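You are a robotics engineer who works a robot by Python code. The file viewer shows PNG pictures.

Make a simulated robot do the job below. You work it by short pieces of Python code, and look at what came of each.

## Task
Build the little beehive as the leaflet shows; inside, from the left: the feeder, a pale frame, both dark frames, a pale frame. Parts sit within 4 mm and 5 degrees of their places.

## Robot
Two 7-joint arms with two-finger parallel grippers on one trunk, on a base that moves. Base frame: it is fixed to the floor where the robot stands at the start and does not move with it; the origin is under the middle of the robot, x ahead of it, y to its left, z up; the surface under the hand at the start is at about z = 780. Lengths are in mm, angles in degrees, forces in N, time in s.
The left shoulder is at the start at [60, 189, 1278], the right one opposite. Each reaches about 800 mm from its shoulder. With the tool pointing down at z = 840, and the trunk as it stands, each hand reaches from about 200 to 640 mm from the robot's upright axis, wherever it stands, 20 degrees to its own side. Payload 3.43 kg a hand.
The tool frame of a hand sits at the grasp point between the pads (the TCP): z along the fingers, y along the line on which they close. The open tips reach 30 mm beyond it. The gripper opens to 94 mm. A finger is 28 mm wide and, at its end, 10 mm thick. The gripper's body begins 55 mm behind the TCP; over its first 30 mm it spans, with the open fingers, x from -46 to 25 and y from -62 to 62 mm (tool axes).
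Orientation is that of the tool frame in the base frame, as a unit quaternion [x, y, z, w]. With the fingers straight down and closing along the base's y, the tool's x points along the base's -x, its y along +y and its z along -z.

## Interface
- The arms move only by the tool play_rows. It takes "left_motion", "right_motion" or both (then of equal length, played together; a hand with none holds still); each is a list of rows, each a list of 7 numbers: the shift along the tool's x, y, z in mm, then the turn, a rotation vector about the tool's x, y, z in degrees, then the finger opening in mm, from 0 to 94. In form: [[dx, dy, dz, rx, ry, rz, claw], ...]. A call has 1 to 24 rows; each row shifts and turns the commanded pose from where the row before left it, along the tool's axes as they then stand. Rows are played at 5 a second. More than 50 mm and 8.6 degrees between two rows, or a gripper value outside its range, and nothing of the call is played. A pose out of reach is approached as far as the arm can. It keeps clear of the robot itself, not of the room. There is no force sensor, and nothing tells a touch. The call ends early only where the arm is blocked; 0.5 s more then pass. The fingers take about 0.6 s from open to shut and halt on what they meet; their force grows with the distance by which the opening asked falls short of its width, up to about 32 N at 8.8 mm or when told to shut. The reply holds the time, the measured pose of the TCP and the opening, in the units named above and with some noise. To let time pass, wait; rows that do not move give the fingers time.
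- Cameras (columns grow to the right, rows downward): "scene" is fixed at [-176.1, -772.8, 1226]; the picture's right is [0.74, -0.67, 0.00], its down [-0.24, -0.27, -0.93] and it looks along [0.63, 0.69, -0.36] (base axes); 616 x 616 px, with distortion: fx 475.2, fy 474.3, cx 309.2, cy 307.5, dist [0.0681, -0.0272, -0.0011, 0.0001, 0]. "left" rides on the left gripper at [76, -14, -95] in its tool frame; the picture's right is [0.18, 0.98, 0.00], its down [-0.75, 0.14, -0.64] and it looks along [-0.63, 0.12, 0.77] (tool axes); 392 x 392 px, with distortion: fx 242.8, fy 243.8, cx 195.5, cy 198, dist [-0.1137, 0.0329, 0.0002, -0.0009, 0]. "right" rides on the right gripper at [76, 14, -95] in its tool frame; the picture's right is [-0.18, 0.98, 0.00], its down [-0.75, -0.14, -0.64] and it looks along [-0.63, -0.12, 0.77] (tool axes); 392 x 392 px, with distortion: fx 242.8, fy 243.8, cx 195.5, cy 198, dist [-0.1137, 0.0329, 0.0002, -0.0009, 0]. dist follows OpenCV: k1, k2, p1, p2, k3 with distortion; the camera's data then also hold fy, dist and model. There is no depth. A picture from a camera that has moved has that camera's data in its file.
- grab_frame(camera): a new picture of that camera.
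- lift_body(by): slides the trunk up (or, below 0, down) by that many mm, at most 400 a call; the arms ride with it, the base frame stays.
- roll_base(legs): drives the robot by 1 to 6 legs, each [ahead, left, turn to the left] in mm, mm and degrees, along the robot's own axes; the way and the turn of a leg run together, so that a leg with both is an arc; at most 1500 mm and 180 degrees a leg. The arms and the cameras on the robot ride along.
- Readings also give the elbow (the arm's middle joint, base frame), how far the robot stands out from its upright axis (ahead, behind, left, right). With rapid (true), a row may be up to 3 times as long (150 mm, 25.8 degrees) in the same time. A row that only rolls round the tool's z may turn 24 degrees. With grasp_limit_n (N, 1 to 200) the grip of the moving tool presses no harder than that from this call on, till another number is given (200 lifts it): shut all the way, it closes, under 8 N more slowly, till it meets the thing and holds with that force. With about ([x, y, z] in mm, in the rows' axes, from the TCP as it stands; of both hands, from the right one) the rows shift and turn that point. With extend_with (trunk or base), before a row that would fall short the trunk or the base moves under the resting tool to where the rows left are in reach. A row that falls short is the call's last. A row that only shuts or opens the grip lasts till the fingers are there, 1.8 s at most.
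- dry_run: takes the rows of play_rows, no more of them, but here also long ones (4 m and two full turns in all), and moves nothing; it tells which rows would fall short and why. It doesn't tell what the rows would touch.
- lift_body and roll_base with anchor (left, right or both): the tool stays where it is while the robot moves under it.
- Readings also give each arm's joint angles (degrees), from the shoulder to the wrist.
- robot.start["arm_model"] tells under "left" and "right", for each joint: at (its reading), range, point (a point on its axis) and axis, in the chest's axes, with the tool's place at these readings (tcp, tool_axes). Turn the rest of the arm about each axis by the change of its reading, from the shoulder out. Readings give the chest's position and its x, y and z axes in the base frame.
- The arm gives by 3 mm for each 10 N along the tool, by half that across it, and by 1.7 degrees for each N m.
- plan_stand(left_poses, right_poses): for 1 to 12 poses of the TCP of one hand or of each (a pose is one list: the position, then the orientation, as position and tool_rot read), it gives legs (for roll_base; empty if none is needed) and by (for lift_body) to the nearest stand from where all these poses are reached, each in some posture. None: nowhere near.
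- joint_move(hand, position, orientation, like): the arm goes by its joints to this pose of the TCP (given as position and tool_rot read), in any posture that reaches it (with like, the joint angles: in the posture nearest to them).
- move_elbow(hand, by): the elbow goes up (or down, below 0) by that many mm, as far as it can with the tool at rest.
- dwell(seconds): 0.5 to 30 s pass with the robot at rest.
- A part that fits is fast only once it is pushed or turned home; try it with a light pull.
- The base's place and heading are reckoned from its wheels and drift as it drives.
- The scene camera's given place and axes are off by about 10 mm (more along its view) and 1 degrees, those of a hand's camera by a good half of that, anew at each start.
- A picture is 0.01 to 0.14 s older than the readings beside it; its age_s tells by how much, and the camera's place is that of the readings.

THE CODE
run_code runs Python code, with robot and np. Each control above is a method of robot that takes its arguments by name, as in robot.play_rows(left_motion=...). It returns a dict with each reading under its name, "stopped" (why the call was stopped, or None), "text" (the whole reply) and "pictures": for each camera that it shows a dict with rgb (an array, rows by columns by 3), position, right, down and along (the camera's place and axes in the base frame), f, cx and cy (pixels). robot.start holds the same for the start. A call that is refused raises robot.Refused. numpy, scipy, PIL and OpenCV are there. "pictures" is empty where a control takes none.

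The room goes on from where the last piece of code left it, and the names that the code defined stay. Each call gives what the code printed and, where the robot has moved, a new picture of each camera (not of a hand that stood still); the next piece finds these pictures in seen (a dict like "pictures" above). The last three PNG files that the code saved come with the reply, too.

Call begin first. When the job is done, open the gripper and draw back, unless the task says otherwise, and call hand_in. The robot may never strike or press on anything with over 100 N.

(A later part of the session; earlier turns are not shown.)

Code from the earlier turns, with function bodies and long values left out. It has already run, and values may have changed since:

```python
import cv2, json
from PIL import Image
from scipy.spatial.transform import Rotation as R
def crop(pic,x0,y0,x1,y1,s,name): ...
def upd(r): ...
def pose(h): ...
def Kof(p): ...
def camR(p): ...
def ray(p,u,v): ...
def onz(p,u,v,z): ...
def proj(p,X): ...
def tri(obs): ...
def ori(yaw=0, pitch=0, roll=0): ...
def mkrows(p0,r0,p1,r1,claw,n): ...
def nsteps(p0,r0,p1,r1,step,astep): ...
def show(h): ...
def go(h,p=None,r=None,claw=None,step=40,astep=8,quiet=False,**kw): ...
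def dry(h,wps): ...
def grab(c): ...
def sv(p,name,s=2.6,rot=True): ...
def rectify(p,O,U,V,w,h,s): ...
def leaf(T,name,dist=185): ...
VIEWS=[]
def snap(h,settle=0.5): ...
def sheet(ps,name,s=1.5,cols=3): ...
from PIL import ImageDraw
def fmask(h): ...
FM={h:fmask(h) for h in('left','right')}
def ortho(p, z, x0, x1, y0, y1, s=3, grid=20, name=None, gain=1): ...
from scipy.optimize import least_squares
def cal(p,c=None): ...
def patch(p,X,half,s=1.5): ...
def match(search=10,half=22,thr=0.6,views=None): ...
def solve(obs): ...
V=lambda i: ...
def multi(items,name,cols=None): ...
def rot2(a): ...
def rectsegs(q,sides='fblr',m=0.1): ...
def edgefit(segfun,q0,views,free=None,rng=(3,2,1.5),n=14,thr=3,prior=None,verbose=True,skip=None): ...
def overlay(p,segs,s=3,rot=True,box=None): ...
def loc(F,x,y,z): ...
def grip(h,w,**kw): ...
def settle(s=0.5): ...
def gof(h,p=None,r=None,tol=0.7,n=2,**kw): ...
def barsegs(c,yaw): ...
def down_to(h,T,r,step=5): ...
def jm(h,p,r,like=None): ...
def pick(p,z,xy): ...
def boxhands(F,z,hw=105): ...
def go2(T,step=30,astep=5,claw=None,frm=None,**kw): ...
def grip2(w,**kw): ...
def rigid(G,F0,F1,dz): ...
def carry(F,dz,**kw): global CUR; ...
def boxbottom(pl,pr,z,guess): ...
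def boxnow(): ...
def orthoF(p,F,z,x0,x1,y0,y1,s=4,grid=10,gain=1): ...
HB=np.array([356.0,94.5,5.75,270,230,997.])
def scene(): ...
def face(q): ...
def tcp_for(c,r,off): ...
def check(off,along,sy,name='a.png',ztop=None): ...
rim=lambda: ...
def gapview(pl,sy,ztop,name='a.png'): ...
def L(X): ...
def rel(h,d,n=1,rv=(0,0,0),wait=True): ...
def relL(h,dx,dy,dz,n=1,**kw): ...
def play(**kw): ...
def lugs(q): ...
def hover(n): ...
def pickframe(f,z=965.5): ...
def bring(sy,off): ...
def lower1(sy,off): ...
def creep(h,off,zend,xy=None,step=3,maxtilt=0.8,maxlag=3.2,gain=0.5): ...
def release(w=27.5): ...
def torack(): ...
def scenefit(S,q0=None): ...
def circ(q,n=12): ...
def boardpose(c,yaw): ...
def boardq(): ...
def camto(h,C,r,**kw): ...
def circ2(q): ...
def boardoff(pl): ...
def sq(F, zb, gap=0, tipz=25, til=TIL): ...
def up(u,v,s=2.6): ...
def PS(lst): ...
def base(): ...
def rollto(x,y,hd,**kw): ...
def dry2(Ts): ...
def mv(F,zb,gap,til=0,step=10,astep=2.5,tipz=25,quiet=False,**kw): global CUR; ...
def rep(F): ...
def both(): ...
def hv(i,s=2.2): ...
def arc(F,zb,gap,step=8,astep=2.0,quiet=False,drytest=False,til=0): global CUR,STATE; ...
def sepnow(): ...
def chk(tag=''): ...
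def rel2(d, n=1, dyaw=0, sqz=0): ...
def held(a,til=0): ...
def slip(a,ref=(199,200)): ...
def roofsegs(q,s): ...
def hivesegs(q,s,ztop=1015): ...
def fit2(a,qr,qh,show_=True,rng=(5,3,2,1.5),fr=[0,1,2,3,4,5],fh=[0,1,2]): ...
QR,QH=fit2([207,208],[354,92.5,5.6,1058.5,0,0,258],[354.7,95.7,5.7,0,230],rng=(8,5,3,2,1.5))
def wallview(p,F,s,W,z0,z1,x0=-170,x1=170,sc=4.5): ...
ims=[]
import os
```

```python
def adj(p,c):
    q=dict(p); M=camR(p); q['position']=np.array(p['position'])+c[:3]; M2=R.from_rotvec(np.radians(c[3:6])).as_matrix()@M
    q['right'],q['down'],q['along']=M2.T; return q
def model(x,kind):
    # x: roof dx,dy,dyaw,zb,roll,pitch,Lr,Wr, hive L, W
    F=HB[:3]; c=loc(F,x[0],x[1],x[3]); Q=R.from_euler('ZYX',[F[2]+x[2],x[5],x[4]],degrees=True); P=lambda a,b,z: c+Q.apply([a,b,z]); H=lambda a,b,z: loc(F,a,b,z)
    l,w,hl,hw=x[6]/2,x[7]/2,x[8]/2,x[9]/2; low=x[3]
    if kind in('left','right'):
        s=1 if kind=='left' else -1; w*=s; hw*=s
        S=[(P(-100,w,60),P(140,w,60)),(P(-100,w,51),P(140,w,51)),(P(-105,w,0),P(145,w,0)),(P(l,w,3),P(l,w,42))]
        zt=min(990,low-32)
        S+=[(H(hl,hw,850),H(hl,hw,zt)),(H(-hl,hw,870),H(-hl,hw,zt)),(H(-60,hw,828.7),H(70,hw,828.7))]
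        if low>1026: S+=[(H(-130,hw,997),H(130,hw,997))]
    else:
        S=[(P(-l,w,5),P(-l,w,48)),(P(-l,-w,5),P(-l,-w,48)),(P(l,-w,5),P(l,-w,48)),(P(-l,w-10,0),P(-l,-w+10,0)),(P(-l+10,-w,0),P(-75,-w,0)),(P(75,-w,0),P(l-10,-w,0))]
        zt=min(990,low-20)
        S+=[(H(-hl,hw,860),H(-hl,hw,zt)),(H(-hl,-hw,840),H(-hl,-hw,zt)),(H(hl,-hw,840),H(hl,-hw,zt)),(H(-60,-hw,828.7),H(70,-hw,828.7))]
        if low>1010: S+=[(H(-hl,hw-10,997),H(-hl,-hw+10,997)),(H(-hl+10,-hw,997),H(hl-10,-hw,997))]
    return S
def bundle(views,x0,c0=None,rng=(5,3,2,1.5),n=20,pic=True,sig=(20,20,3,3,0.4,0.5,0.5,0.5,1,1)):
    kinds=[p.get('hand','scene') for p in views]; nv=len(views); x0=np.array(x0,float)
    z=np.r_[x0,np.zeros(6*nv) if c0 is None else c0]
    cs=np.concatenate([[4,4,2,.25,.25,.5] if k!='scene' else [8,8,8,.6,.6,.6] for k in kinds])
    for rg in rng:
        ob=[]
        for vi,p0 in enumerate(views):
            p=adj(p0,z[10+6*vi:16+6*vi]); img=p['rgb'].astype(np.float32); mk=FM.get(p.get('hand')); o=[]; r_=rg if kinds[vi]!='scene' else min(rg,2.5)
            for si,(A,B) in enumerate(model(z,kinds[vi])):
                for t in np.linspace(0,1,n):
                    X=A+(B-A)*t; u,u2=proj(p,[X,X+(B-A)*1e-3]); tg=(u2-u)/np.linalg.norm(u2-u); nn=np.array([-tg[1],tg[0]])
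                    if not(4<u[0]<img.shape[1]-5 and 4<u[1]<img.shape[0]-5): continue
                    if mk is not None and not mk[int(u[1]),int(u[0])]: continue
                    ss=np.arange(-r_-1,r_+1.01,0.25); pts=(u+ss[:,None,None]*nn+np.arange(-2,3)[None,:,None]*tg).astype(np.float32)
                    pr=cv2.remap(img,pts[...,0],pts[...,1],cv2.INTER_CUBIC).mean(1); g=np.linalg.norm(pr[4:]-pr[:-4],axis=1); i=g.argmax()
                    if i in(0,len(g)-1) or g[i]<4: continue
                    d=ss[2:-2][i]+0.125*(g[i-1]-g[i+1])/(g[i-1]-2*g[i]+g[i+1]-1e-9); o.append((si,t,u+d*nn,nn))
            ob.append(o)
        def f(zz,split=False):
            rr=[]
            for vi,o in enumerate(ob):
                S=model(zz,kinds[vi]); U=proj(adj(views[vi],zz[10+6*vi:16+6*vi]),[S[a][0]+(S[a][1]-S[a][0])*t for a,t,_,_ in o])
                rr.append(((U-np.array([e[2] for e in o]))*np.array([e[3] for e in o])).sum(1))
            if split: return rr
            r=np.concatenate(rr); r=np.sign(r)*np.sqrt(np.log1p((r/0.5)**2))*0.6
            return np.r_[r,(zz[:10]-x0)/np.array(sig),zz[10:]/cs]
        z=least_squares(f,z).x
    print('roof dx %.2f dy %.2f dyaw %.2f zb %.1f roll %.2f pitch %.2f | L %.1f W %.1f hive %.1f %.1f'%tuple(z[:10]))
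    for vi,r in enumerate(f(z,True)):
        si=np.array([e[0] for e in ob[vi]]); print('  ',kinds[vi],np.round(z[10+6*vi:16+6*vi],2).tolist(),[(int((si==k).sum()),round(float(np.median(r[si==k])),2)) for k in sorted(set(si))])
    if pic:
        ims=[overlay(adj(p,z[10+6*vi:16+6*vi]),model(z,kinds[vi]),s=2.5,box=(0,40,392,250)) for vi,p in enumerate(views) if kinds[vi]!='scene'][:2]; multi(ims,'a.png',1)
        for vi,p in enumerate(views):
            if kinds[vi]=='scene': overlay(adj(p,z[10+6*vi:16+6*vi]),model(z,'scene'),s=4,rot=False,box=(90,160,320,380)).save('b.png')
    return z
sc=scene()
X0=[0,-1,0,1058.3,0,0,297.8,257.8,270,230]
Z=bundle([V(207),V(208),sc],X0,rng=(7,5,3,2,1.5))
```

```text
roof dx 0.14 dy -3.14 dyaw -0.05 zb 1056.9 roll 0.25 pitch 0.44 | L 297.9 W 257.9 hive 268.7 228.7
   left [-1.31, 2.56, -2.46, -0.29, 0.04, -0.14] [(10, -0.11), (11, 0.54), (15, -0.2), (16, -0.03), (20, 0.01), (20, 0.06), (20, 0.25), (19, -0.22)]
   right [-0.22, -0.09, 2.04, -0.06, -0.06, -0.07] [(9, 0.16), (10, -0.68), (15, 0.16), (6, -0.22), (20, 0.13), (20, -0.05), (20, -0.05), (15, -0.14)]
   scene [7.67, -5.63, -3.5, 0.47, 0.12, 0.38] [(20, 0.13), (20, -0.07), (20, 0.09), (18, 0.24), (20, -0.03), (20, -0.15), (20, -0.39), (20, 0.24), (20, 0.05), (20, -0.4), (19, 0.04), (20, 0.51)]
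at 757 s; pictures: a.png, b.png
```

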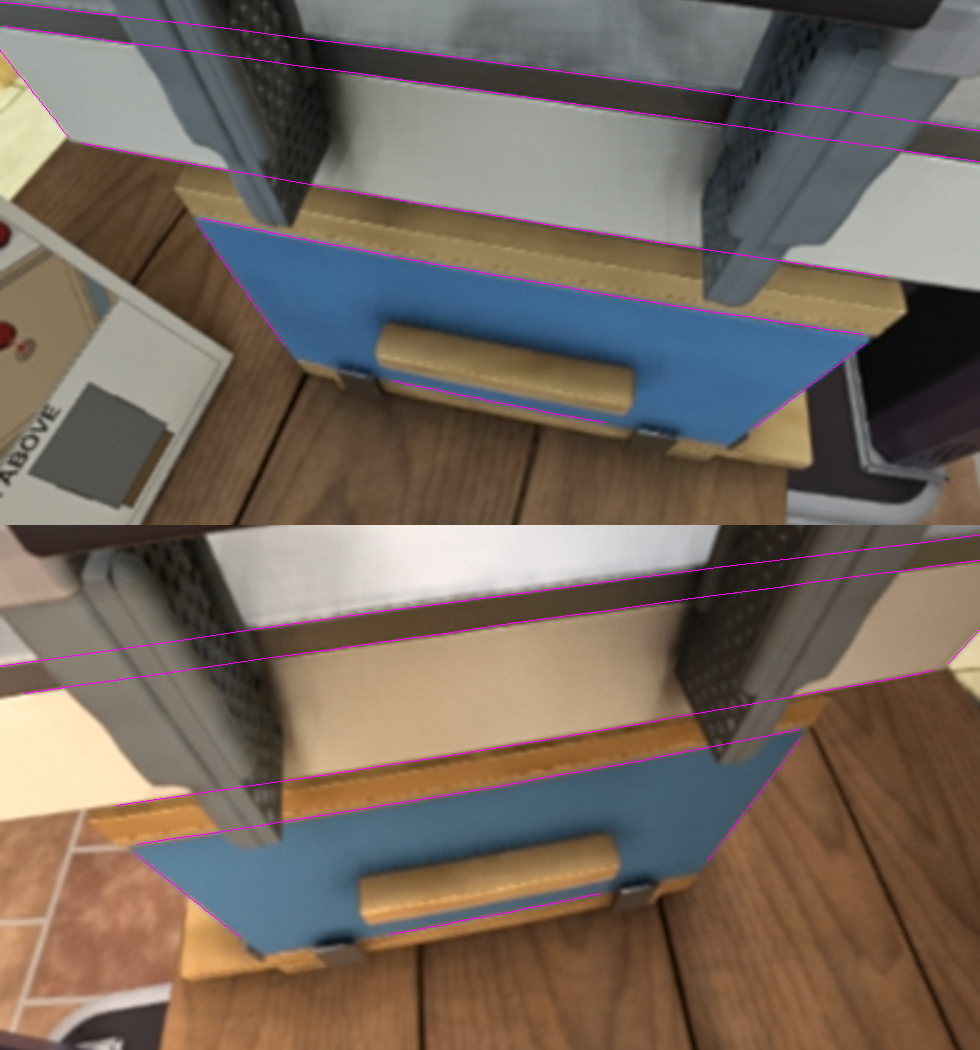

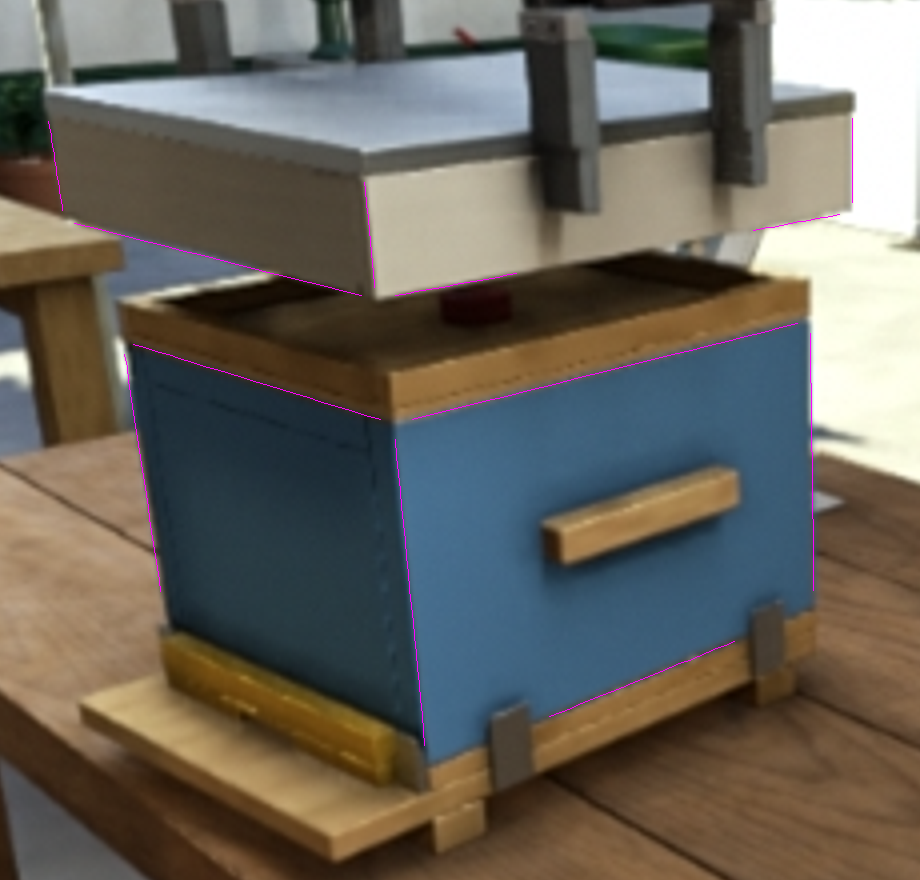

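```python
def rl(dx,dy,dz,n=None,**k):
    d=np.r_[rot2(HB[2])@[dx,dy],dz]; rel2(d,n or int(max(1,np.ceil(np.linalg.norm(d)/3))),**k)
def meas(zb,Zp,**k):
    a=chk(); print(slip(a)); sc=scene(); x0=list(X0); x0[0:4]=[0,0,0,zb]; x0[4:6]=[0.1,0.3]
    c0=np.r_[np.zeros(12),Zp[22:28]]
    return bundle([V(a[0]),V(a[1]),sc],x0,c0=c0,rng=(6,4,3,2,1.5),**k)
rl(0,3.1,-20)
Z=meas(1037,Z)
```

```text
(np.float64(289.6), array([ 342.1,  240. , 1094.1]), array([ 368.1,  -48.4, 1093.2])) {'left': [38.2, 38.0], 'right': [33.2, 33.2]} [209, 210]
{'left': [0.1, 0.2, -0.5], 'right': [2.3, 0.3, 0.3]}
roof dx -0.20 dy 0.72 dyaw -0.04 zb 1037.1 roll 0.26 pitch 0.39 | L 297.8 W 257.7 hive 268.9 229.4
   left [-2.45, 3.03, -2.65, -0.37, 0.04, -0.2] [(10, -0.13), (11, 0.52), (15, -0.26), (16, -0.06), (20, 0.0), (20, 0.04), (20, 0.27), (16, -0.18)]
   right [-0.9, -0.59, 1.25, 0.03, -0.05, 0.02] [(8, 0.29), (9, -0.59), (15, 0.25), (6, -1.04), (20, 0.1), (20, -0.08), (20, -0.08), (15, -0.11)]
   scene [7.66, -7.75, -1.5, 0.44, 0.25, 0.41] [(19, 0.15), (20, -0.06), (20, 0.16), (17, 0.14), (20, -0.13), (17, 0.01), (20, -0.32), (20, 0.32), (20, 0.03), (20, -0.63), (19, 0.11), (20, 0.41)]
at 759 s; pictures: scene, right, left, a.png, b.png
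```

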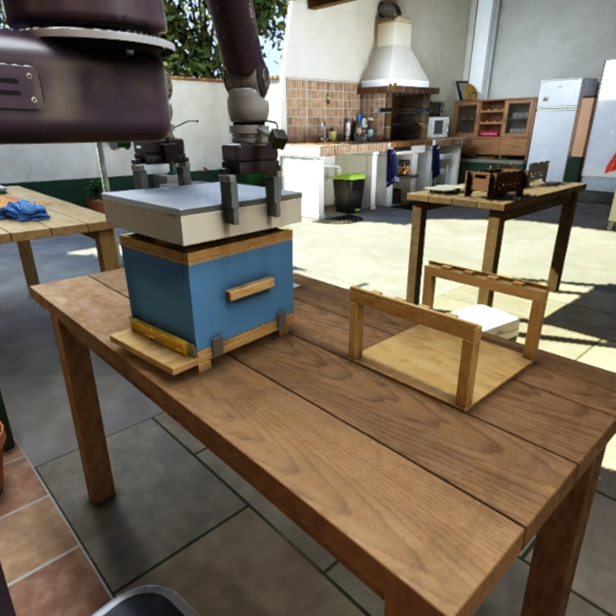

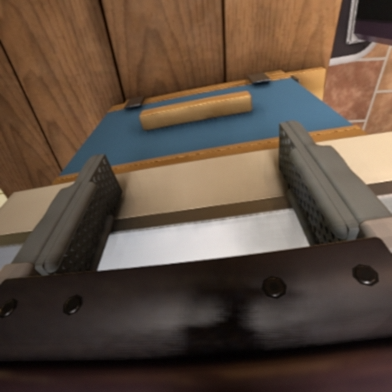

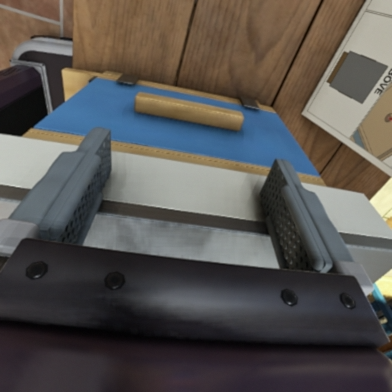

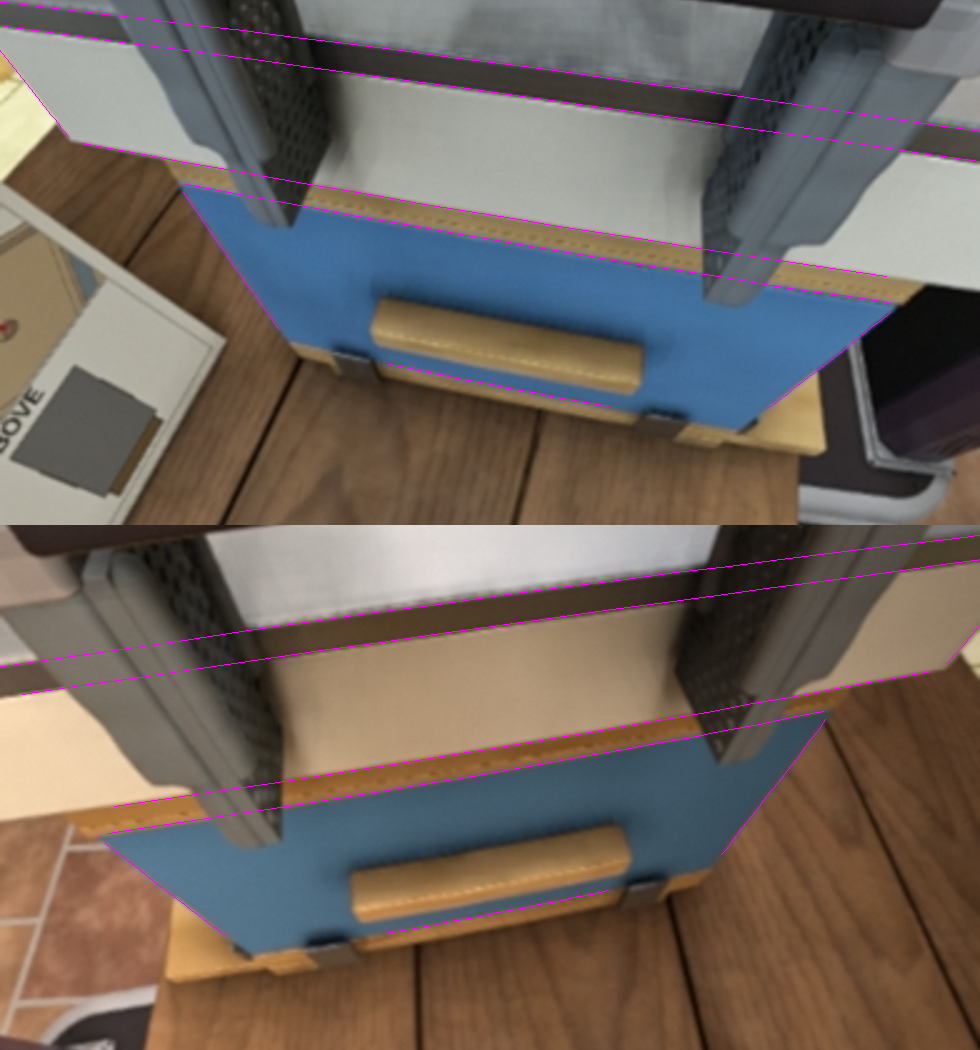

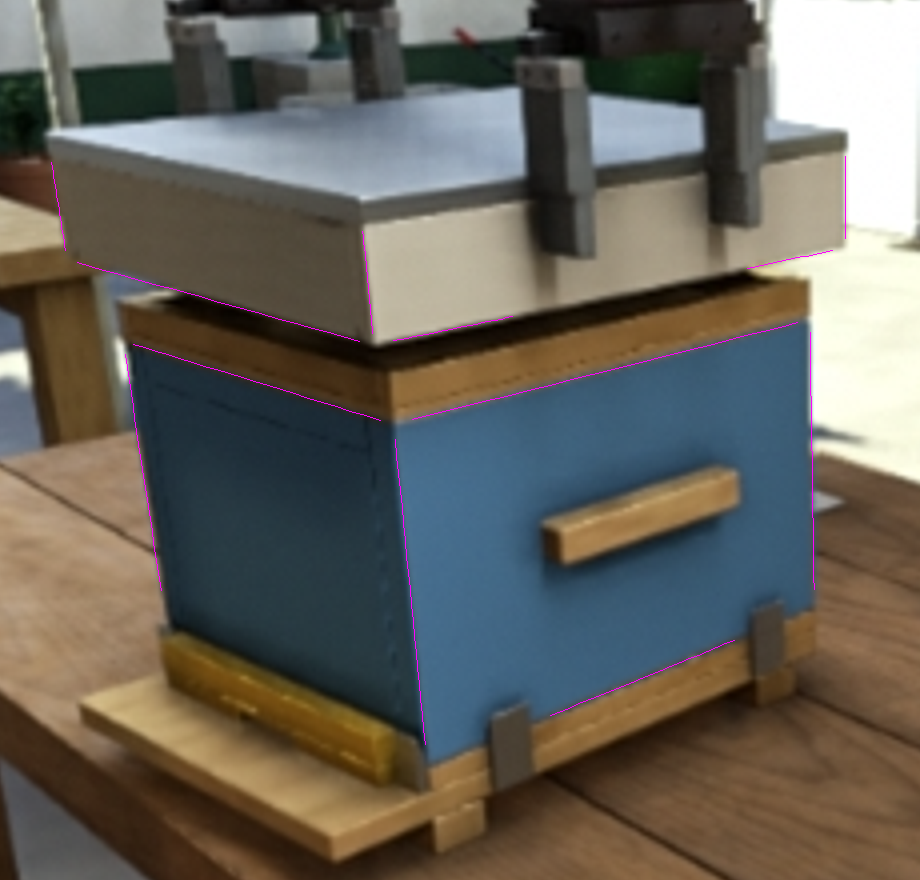

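```python
rl(0,-0.7,-15)
Z=meas(1022,Z,pic=False)
if abs(Z[0])<2 and abs(Z[1])<2:
    rl(-Z[0]*0.6,-Z[1]*0.6,-11,n=6)
    Z=meas(1011,Z)
```

```text
(np.float64(289.4), array([ 343.8,  237.6, 1076.9]), array([ 368.9,  -50.7, 1077.6])) {'left': [37.4, 37.2], 'right': [33.2, 33.2]} [211, 212]
{'left': [0.3, 0.2, -0.7], 'right': [2.6, 0.4, 0.3]}
roof dx -0.88 dy -2.22 dyaw 0.02 zb 1022.1 roll 0.50 pitch 0.42 | L 297.8 W 257.7 hive 268.7 229.5
   left [5.87, -3.69, 2.87, -0.34, -0.1, 0.19] [(9, -0.02), (2, -0.62), (16, -0.13), (20, -0.01), (7, 0.1), (20, 0.05)]
   right [-0.69, -0.91, 0.57, 0.06, -0.02, 0.19] [(8, 0.11), (9, -0.68), (15, 0.29), (6, -0.36), (20, 0.12), (19, -0.06), (20, -0.13)]
   scene [9.34, -9.39, -3.27, 0.55, 0.25, 0.52] [(18, 0.04), (20, -0.01), (20, 0.09), (19, 0.05), (20, -0.03), (19, -0.02), (20, -0.2), (20, 0.23), (20, -0.01), (20, -0.6), (19, 0.03), (20, 0.3)]
at 761 s; pictures: scene, right, left
```

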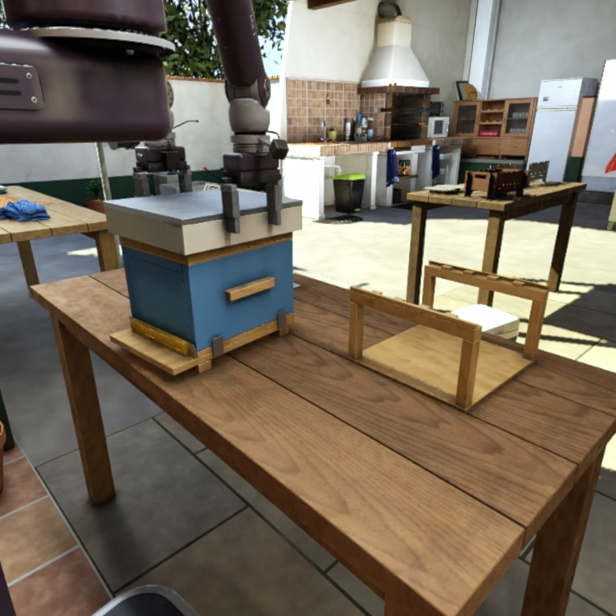

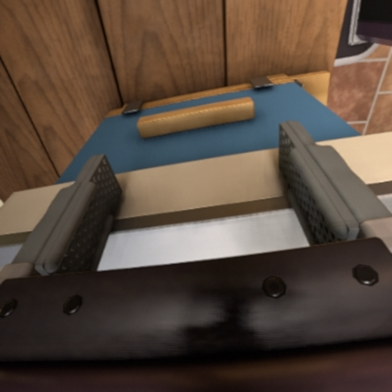

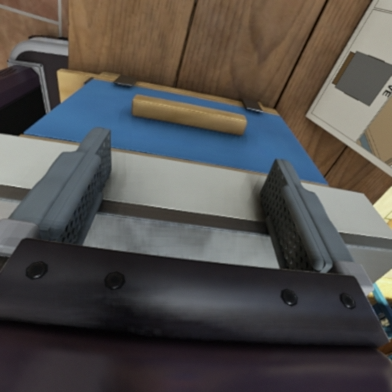

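```python
C0=np.array([-2,2.8,-2.5,-0.33,0.04,-0.17, -0.6,-0.4,1.5,0,-0.05,0, 7.7,-6.7,-2.5,0.45,0.2,0.4])
sc=scene(); x0=list(X0); x0[0:6]=[0,-1,0,1021.5,0.25,0.4]; x0[8:]=[269,229.3]
Z=bundle([V(211),V(212),sc],x0,c0=C0,rng=(4,3,2,1.5))
```

```text
roof dx -0.49 dy -1.92 dyaw 0.05 zb 1022.2 roll 0.58 pitch 0.43 | L 297.8 W 257.6 hive 268.3 229.2
   left [-1.67, 0.33, -0.6, -0.13, 0.08, 0.07] [(10, -0.12), (11, 0.53), (14, -0.32), (16, -0.01), (20, 0.02), (20, -0.04), (20, 0.03)]
   right [-0.52, -0.56, 0.54, 0.04, -0.04, 0.23] [(7, 0.19), (9, -0.63), (15, 0.23), (6, -0.26), (19, 0.09), (19, -0.06), (20, -0.13)]
   scene [10.16, -9.08, -3.75, 0.59, 0.26, 0.54] [(19, 0.03), (20, -0.01), (20, 0.12), (20, 0.01), (20, -0.04), (19, -0.04), (20, -0.19), (20, 0.2), (20, -0.06), (20, -0.58), (19, 0.13), (20, 0.28)]
at 761 s; pictures: a.png, b.png
```

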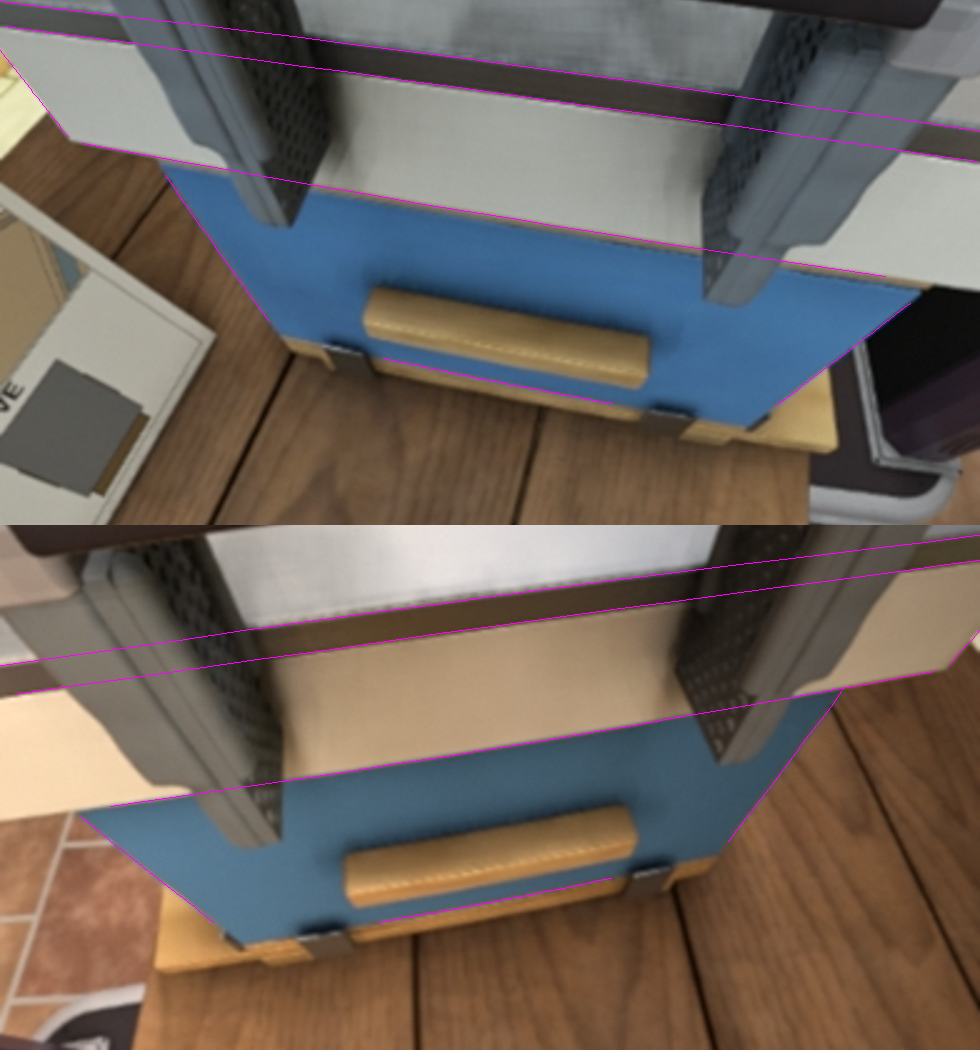

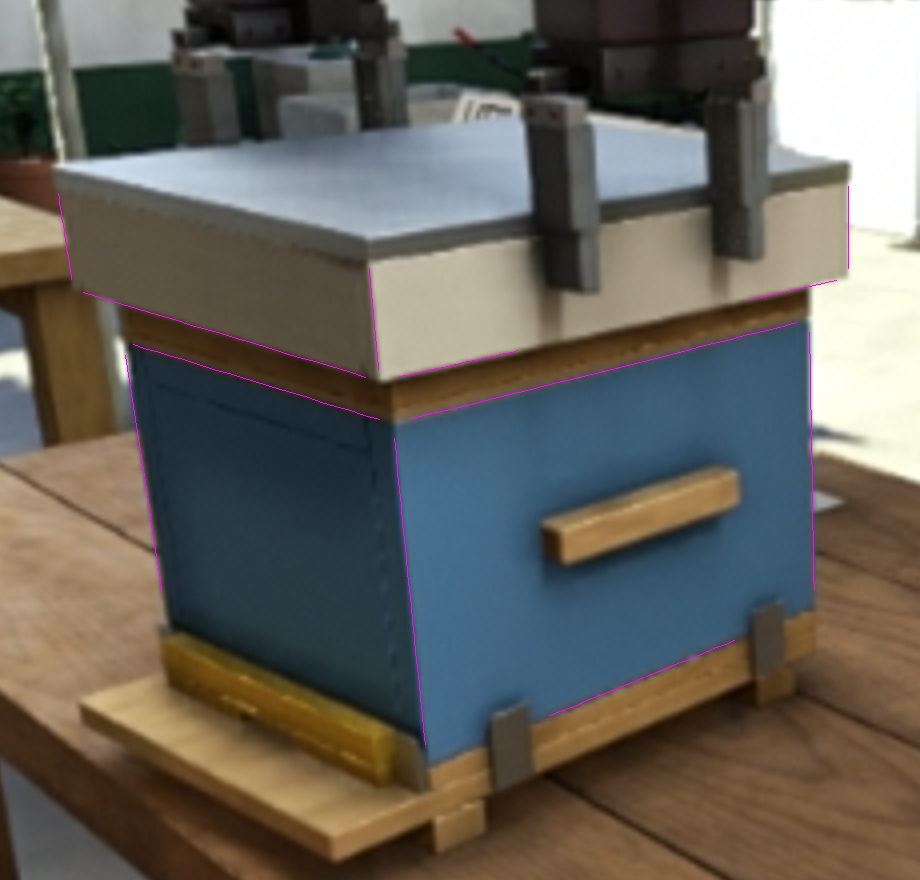

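```python
def meas(zb,pic=True,dxy=(0,0)):
    a=chk(); print(slip(a)); sc=scene(); x0=list(X0); x0[0:6]=[dxy[0],dxy[1],0,zb,0.35,0.4]; x0[8:]=[269,229.3]
    c0=C0.copy(); c0[:3]=[-1.8,1.7,-1.6]
    return bundle([V(a[0]),V(a[1]),sc],x0,c0=c0,rng=(4,3.5,3,2,1.5),pic=pic)
rl(0.3,1.4,0)
Z=meas(1022,pic=False)
if abs(Z[0])<1.3 and abs(Z[1])<1.3:
    res=upd(robot.lift_body(by=-8)); print(res['stopped'])
    Z=meas(1014)
```

```text
(np.float64(288.1), array([ 341.7,  239.2, 1077.1]), array([ 367.4,  -47.8, 1077.1])) {'left': [38.6, 38.6], 'right': [33.4, 33.4]} [213, 214]
{'left': [0.1, 0.1, -0.0], 'right': [2.3, 0.2, 0.3]}
roof dx -0.86 dy 0.32 dyaw 0.27 zb 1022.1 roll 0.70 pitch 0.41 | L 297.8 W 257.6 hive 268.4 229.1
   left [-2.59, 1.6, -0.72, -0.12, 0.09, 0.0] [(10, -0.18), (11, 0.44), (15, -0.18), (15, -0.12), (20, 0.07), (20, 0.02), (20, 0.03)]
   right [0.38, -0.53, -0.71, 0.09, -0.07, 0.27] [(8, 0.18), (9, -0.6), (15, 0.22), (6, -0.25), (20, 0.1), (20, -0.03), (20, -0.16)]
   scene [9.79, -8.73, -3.87, 0.58, 0.24, 0.52] [(20, 0.04), (20, -0.02), (20, 0.09), (20, 0.02), (20, -0.05), (19, -0.03), (20, -0.2), (20, 0.23), (20, -0.05), (20, -0.53), (19, 0.1), (20, 0.35)]
None
 (np.float64(289.1), array([ 340.4,  238.6, 1071.2]), array([ 366.3,  -49.3, 1068.5])) {'left': [36.4, 36.2], 'right': [34.2, 34.2]} [215, 216]
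{'left': [0.1, 0.1, 0.7], 'right': [2.1, 0.3, 0.2]}
roof dx -1.01 dy -0.09 dyaw 0.28 zb 1014.2 roll 0.74 pitch 0.41 | L 297.8 W 257.6 hive 268.4 229.1
   left [-1.97, 1.38, -0.5, -0.08, 0.09, 0.05] [(10, -0.17), (11, 0.49), (15, -0.15), (16, 0.02), (20, 0.07), (20, -0.02), (20, 0.0)]
   right [-0.32, -1.08, 0.77, 0.11, -0.04, 0.3] [(7, 0.15), (9, -0.68), (15, 0.28), (6, -0.19), (20, 0.09), (20, -0.04), (20, -0.18)]
   scene [9.76, -9.24, -5.55, 0.68, 0.22, 0.53] [(20, 0.06), (20, -0.01), (20, 0.09), (20, 0.02), (20, -0.05), (19, -0.03), (20, -0.2), (20, 0.19), (20, -0.05), (20, -0.51), (17, 0.06), (19, 0.41)]
at 763 s; pictures: scene, right, left, a.png, b.png
```

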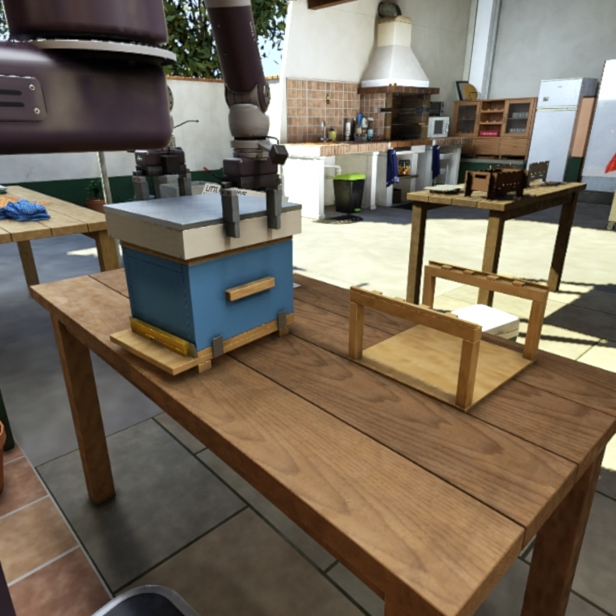

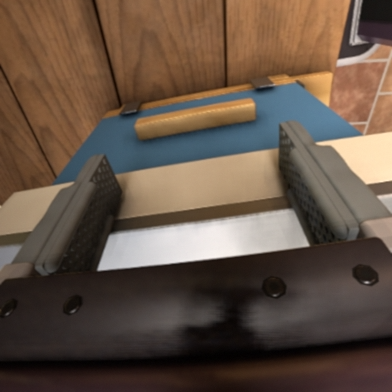

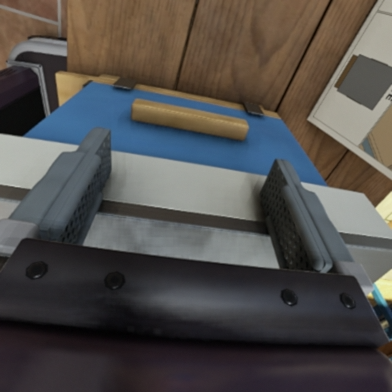

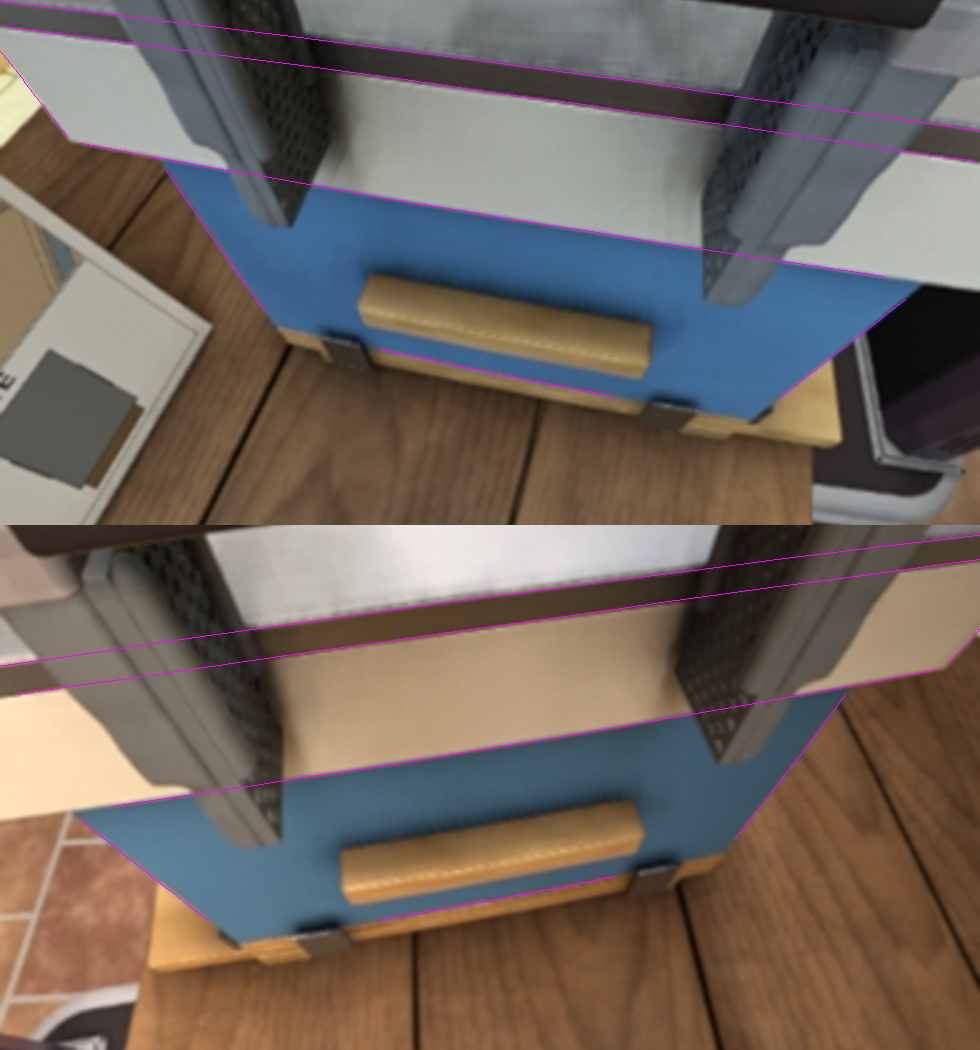

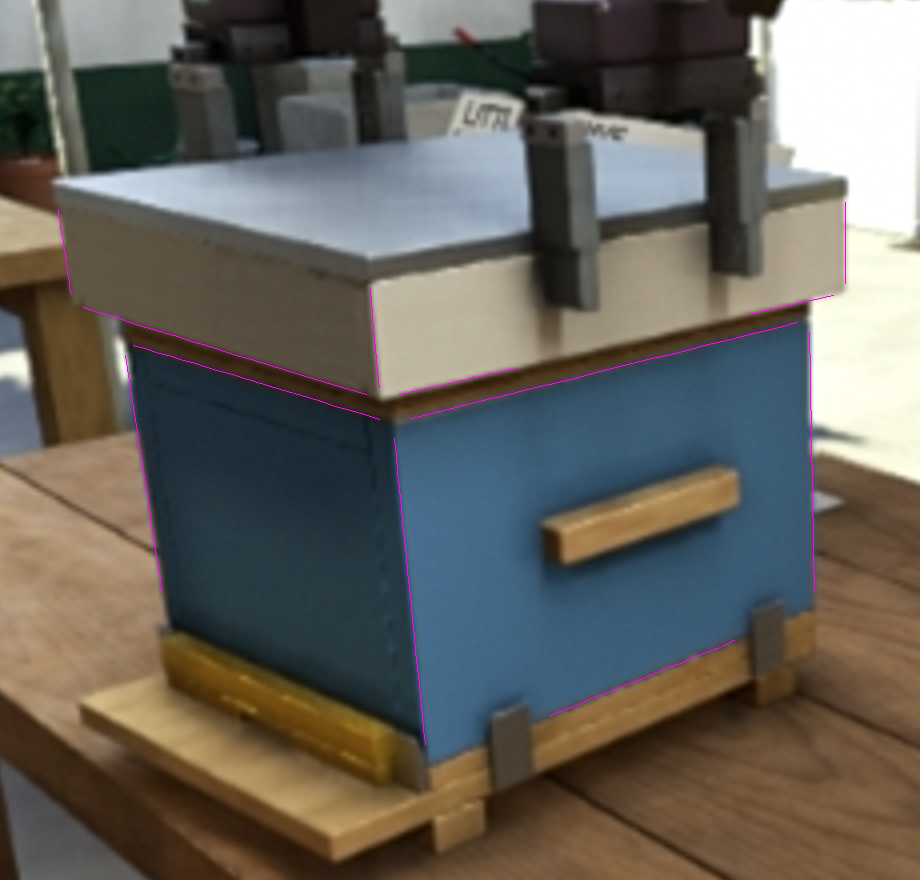

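```python
zb=1014.2
for k in range(4):
    res=upd(robot.lift_body(by=-10)); zb-=10
    Z=meas(zb,pic=(k==3),dxy=Z[:2])
    if res['stopped'] or abs(Z[3]-zb)>3 or abs(Z[0])>2 or abs(Z[1])>2: print('halt',res['stopped']); break
    zb=Z[3]
```

```text
(np.float64(288.5), array([ 342.4,  238.9, 1060.5]), array([ 367.6,  -48.5, 1058. ])) {'left': [37.4, 37.2], 'right': [33.6, 33.6]} [217, 218]
{'left': [0.1, 0.2, -0.8], 'right': [2.3, 0.2, 0.3]}
roof dx -0.80 dy 0.02 dyaw 0.10 zb 1005.2 roll 0.55 pitch 0.50 | L 297.9 W 257.7 hive 268.7 228.9
   left [-2.1, 1.86, 0.06, -0.09, 0.11, 0.02] [(10, -0.17), (11, 0.44), (15, -0.13), (16, 0.12), (20, 0.07), (20, -0.0), (20, -0.01)]
   right [-0.78, -1.28, 2.93, 0.1, -0.05, 0.2] [(7, 0.07), (9, -0.66), (15, 0.36), (5, -0.16), (19, 0.06), (20, -0.03), (20, -0.1)]
   scene [9.75, -8.36, 0.05, 0.46, 0.32, 0.51] [(20, 0.06), (20, -0.02), (20, 0.02), (20, 0.01), (20, 0.02), (19, 0.01), (20, -0.15), (20, 0.17), (20, -0.01), (20, -0.06)]
 (np.float64(288.3), array([ 341.7,  238.5, 1049.1]), array([ 366.8,  -48.7, 1048.4])) {'left': [37.4, 37.2], 'right': [34.4, 34.4]} [219, 220]
{'left': [0.2, 0.2, -0.2], 'right': [2.2, 0.2, 0.3]}
roof dx -1.17 dy 0.74 dyaw 0.13 zb 995.6 roll 0.69 pitch 0.51 | L 297.9 W 257.8 hive 268.9 228.8
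   left [-2.19, 1.16, 0.46, -0.06, 0.1, 0.03] [(10, -0.17), (11, 0.39), (15, -0.1), (16, 0.1), (20, 0.05), (20, 0.0), (20, -0.03)]
   right [-0.4, -0.78, 2.36, -0.03, -0.06, 0.16] [(7, 0.03), (9, -0.73), (15, 0.28), (6, -0.23), (20, 0.07), (20, -0.02), (20, -0.07)]
   scene [8.84, -8.13, 1.16, 0.39, 0.31, 0.48] [(20, 0.06), (20, -0.03), (20, 0.05), (20, 0.0), (20, 0.01), (19, 0.0), (20, -0.15), (20, 0.15), (20, -0.03), (20, -0.06)]
 (np.float64(288.5), array([ 342.4,  238.7, 1038.8]), array([ 367.3,  -48.7, 1039.3])) {'left': [37.2, 36.8], 'right': [31.8, 31.6]} [221, 222]
{'left': [0.2, 0.1, -0.2], 'right': [2.3, 0.2, 0.3]}
roof dx -1.16 dy 0.32 dyaw 0.10 zb 985.4 roll 0.61 pitch 0.52 | L 297.9 W 257.8 hive 268.8 228.9
   left [-1.61, -0.07, 0.1, 0.03, 0.08, 0.0] [(10, -0.18), (11, 0.43), (15, -0.12), (16, 0.03), (20, 0.05), (20, -0.04), (20, -0.0)]
   right [-1.6, 0.4, 2.31, 0.03, -0.04, 0.09] [(7, 0.04), (9, -0.7), (15, 0.27), (6, -0.24), (20, 0.07), (20, -0.03), (20, -0.15)]
   scene [9.23, -7.9, 2.06, 0.34, 0.33, 0.49] [(20, 0.04), (20, -0.02), (20, 0.03), (20, -0.01), (20, 0.01), (19, -0.02), (20, -0.15), (20, 0.13), (20, -0.01), (20, -0.03)]
 (np.float64(289.2), array([ 341.3,  239.4, 1030. ]), array([ 367.9,  -48.6, 1028.3])) {'left': [37.8, 37.6], 'right': [34.2, 34.2]} [223, 224]
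{'left': [0.2, 0.1, 0.3], 'right': [2.3, 0.2, 0.2]}
roof dx -1.36 dy 0.35 dyaw 0.05 zb 975.6 roll 0.62 pitch 0.48 | L 297.9 W 257.8 hive 268.9 228.8
   left [-1.28, 0.37, -0.25, 0.05, 0.09, -0.04] [(10, -0.2), (11, 0.43), (15, -0.07), (16, -0.01), (20, 0.06), (20, -0.01), (20, -0.05)]
   right [-0.59, -0.75, 2.32, 0.0, -0.02, 0.09] [(7, 0.05), (9, -0.7), (15, 0.24), (6, -0.24), (20, 0.07), (20, -0.02), (20, -0.1)]
   scene [8.95, -8.07, 1.77, 0.35, 0.31, 0.49] [(20, 0.05), (20, -0.01), (20, 0.05), (20, 0.0), (20, -0.01), (20, -0.01), (20, -0.13), (20, 0.12), (20, -0.05), (20, -0.04)]
at 766 s; pictures: scene, right, left, a.png, b.png
```

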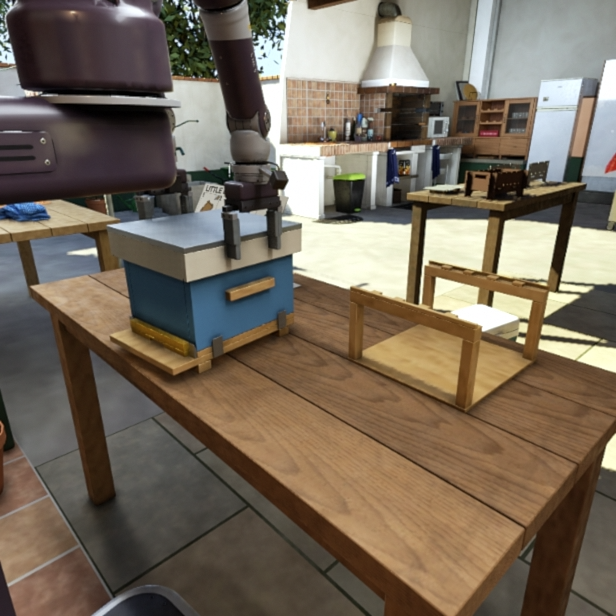

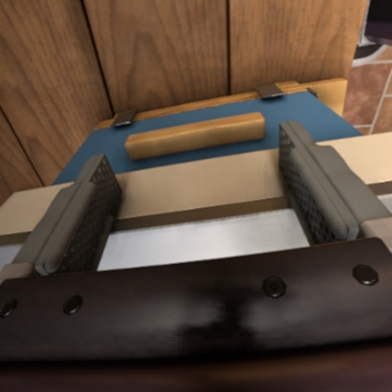

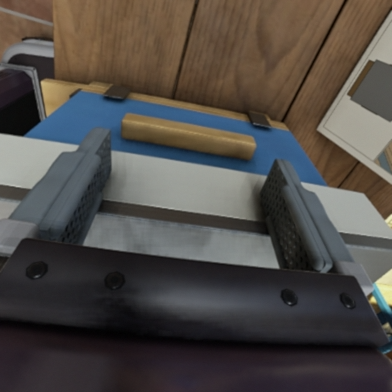

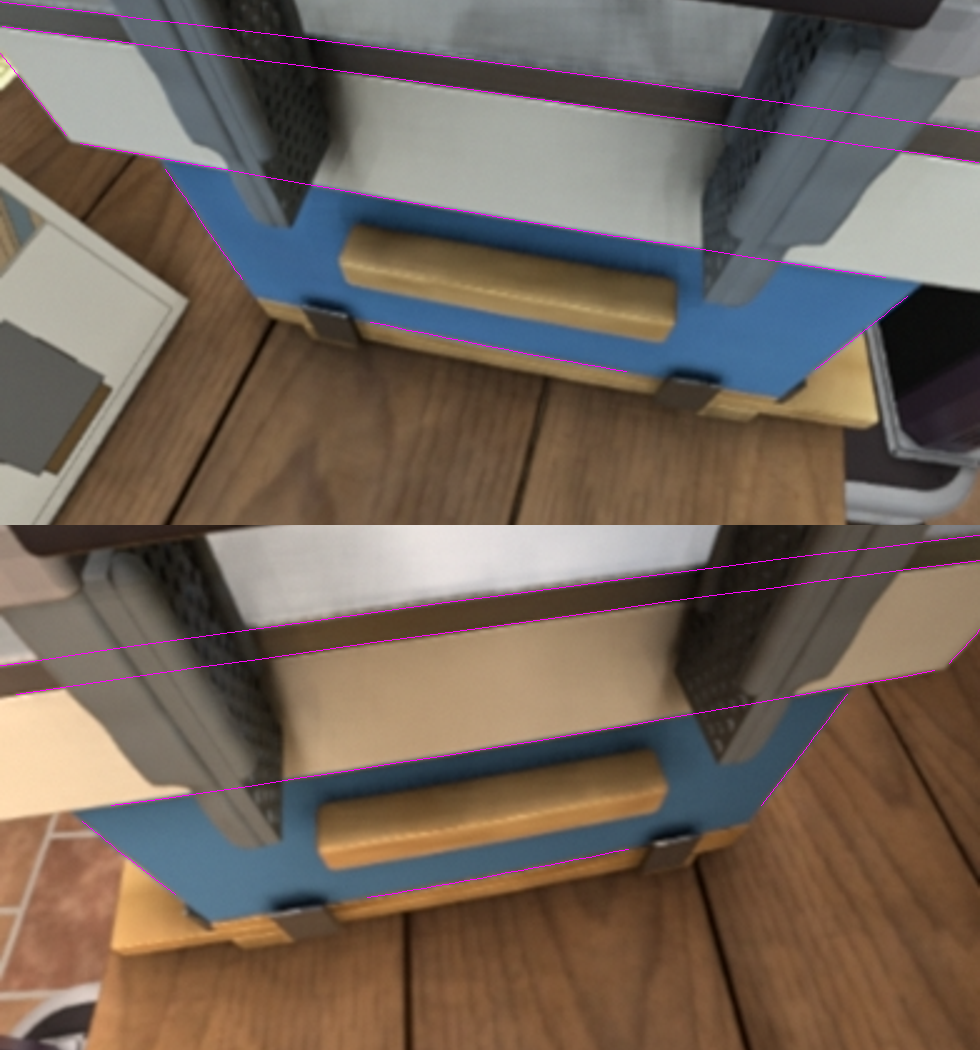

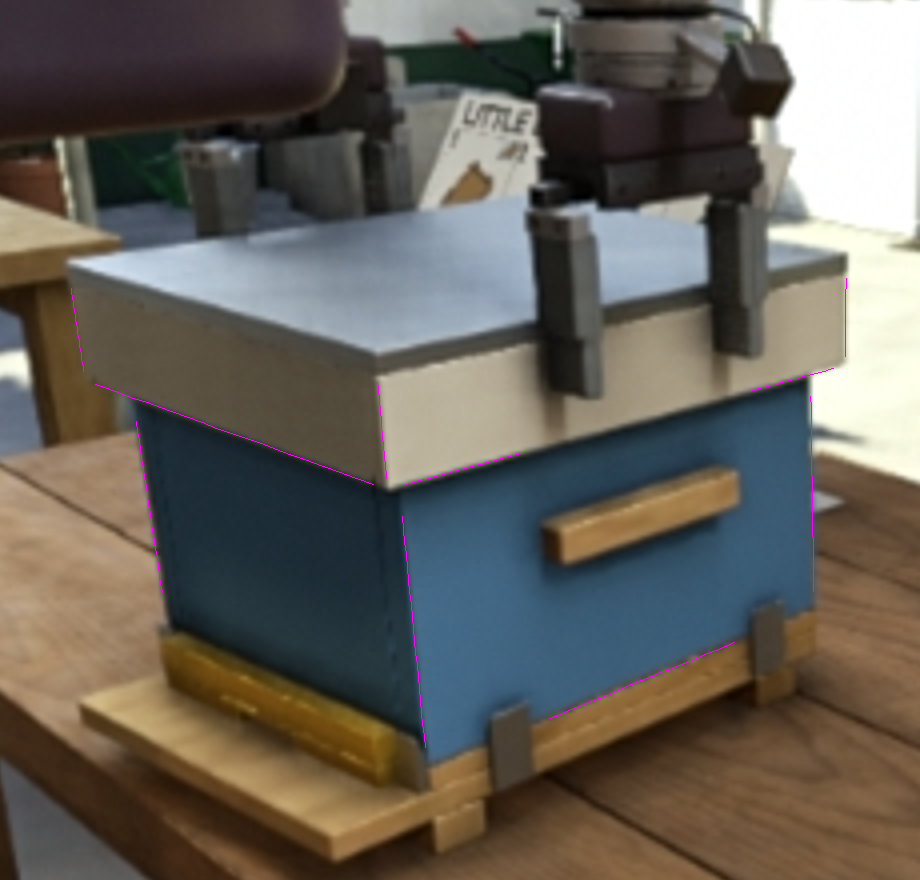

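```python
rl(1.0,-0.2,-2.5); zc=975.6-2.5; Z=meas(zc,pic=False)
for k in range(4):
    rl(0,0,-2.2); zc-=2.2; print('commanded',zc)
    Z=meas(Z[3]-1.5,pic=False,dxy=Z[:2])
    if Z[3]-zc>2.2: print('seated?'); break
```

```text
(np.float64(288.8), array([ 342.9,  238.9, 1027.1]), array([ 368.1,  -48.8, 1026.5])) {'left': [36.6, 36.4], 'right': [33.2, 33.2]} [225, 226]
{'left': [0.1, 0.0, -0.1], 'right': [2.3, 0.3, 0.3]}
roof dx 0.57 dy 0.29 dyaw 0.05 zb 973.1 roll 0.40 pitch 0.34 | L 297.9 W 257.8 hive 268.7 228.8
   left [-2.38, 0.25, 0.03, 0.03, 0.12, 0.07] [(10, -0.18), (11, 0.41), (15, -0.11), (16, -0.0), (20, 0.05), (19, -0.07), (20, -0.07)]
   right [-0.33, -0.18, 2.74, 0.04, -0.04, 0.12] [(7, 0.09), (9, -0.69), (15, 0.25), (5, -0.22), (20, 0.08), (20, -0.04), (20, -0.11)]
   scene [9.08, -7.65, 0.88, 0.41, 0.34, 0.46] [(20, 0.16), (20, -0.01), (20, 0.02), (19, 0.0), (20, -0.0), (19, 0.01), (20, -0.17), (20, 0.14), (20, -0.04), (20, -0.06)]
commanded 970.9
 (np.float64(289.0), array([ 343.6,  238.4, 1026.3]), array([ 369. ,  -49.5, 1025.5])) {'left': [36.4, 36.0], 'right': [35.4, 35.4]} [227, 228]
{'left': [-0.0, -0.0, -0.6], 'right': [2.2, 0.2, 0.3]}
roof dx 0.91 dy -0.04 dyaw 0.16 zb 972.1 roll 0.34 pitch 0.07 | L 297.9 W 257.8 hive 268.8 228.7
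   left [-1.45, 0.85, 0.29, 0.08, 0.09, 0.03] [(10, -0.18), (11, 0.43), (15, -0.09), (16, -0.01), (20, 0.06), (20, -0.05), (20, -0.07)]
   right [-0.57, -1.07, 2.42, -0.01, -0.05, 0.1] [(7, 0.11), (9, -0.67), (15, 0.22), (6, -0.21), (20, 0.08), (20, -0.04), (20, -0.13)]
   scene [9.23, -7.78, 2.23, 0.39, 0.43, 0.45] [(20, 0.07), (20, -0.03), (20, 0.05), (20, -0.04), (20, -0.01), (19, 0.06), (20, -0.14), (20, 0.16), (20, -0.04), (20, -0.05)]
commanded 968.6999999999999
 (np.float64(290.8), array([ 343.9,  240.2, 1022.4]), array([ 369.1,  -49.5, 1025.5])) {'left': [40.2, 40.0], 'right': [35.4, 35.4]} [229, 230]
{'left': [-0.0, 0.0, -0.0], 'right': [2.4, 0.3, 0.4]}
roof dx 0.84 dy -0.43 dyaw 0.17 zb 971.5 roll 0.05 pitch 0.05 | L 297.9 W 257.8 hive 268.9 228.6
   left [-1.36, -0.15, 0.18, 0.13, 0.12, 0.1] [(10, -0.15), (11, 0.42), (15, -0.14), (16, -0.01), (20, 0.06), (20, -0.05), (20, -0.08)]
   right [-0.48, -1.14, 2.34, 0.01, -0.04, 0.12] [(7, 0.14), (9, -0.68), (15, 0.19), (5, -0.27), (20, 0.09), (20, -0.05), (20, -0.1)]
   scene [8.9, -7.97, 1.28, 0.45, 0.41, 0.44] [(20, 0.13), (20, -0.04), (20, 0.06), (19, -0.03), (20, -0.0), (19, 0.05), (20, -0.15), (20, 0.15), (20, -0.04), (20, -0.08)]
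seated?
at 769 s; pictures: scene, left
```

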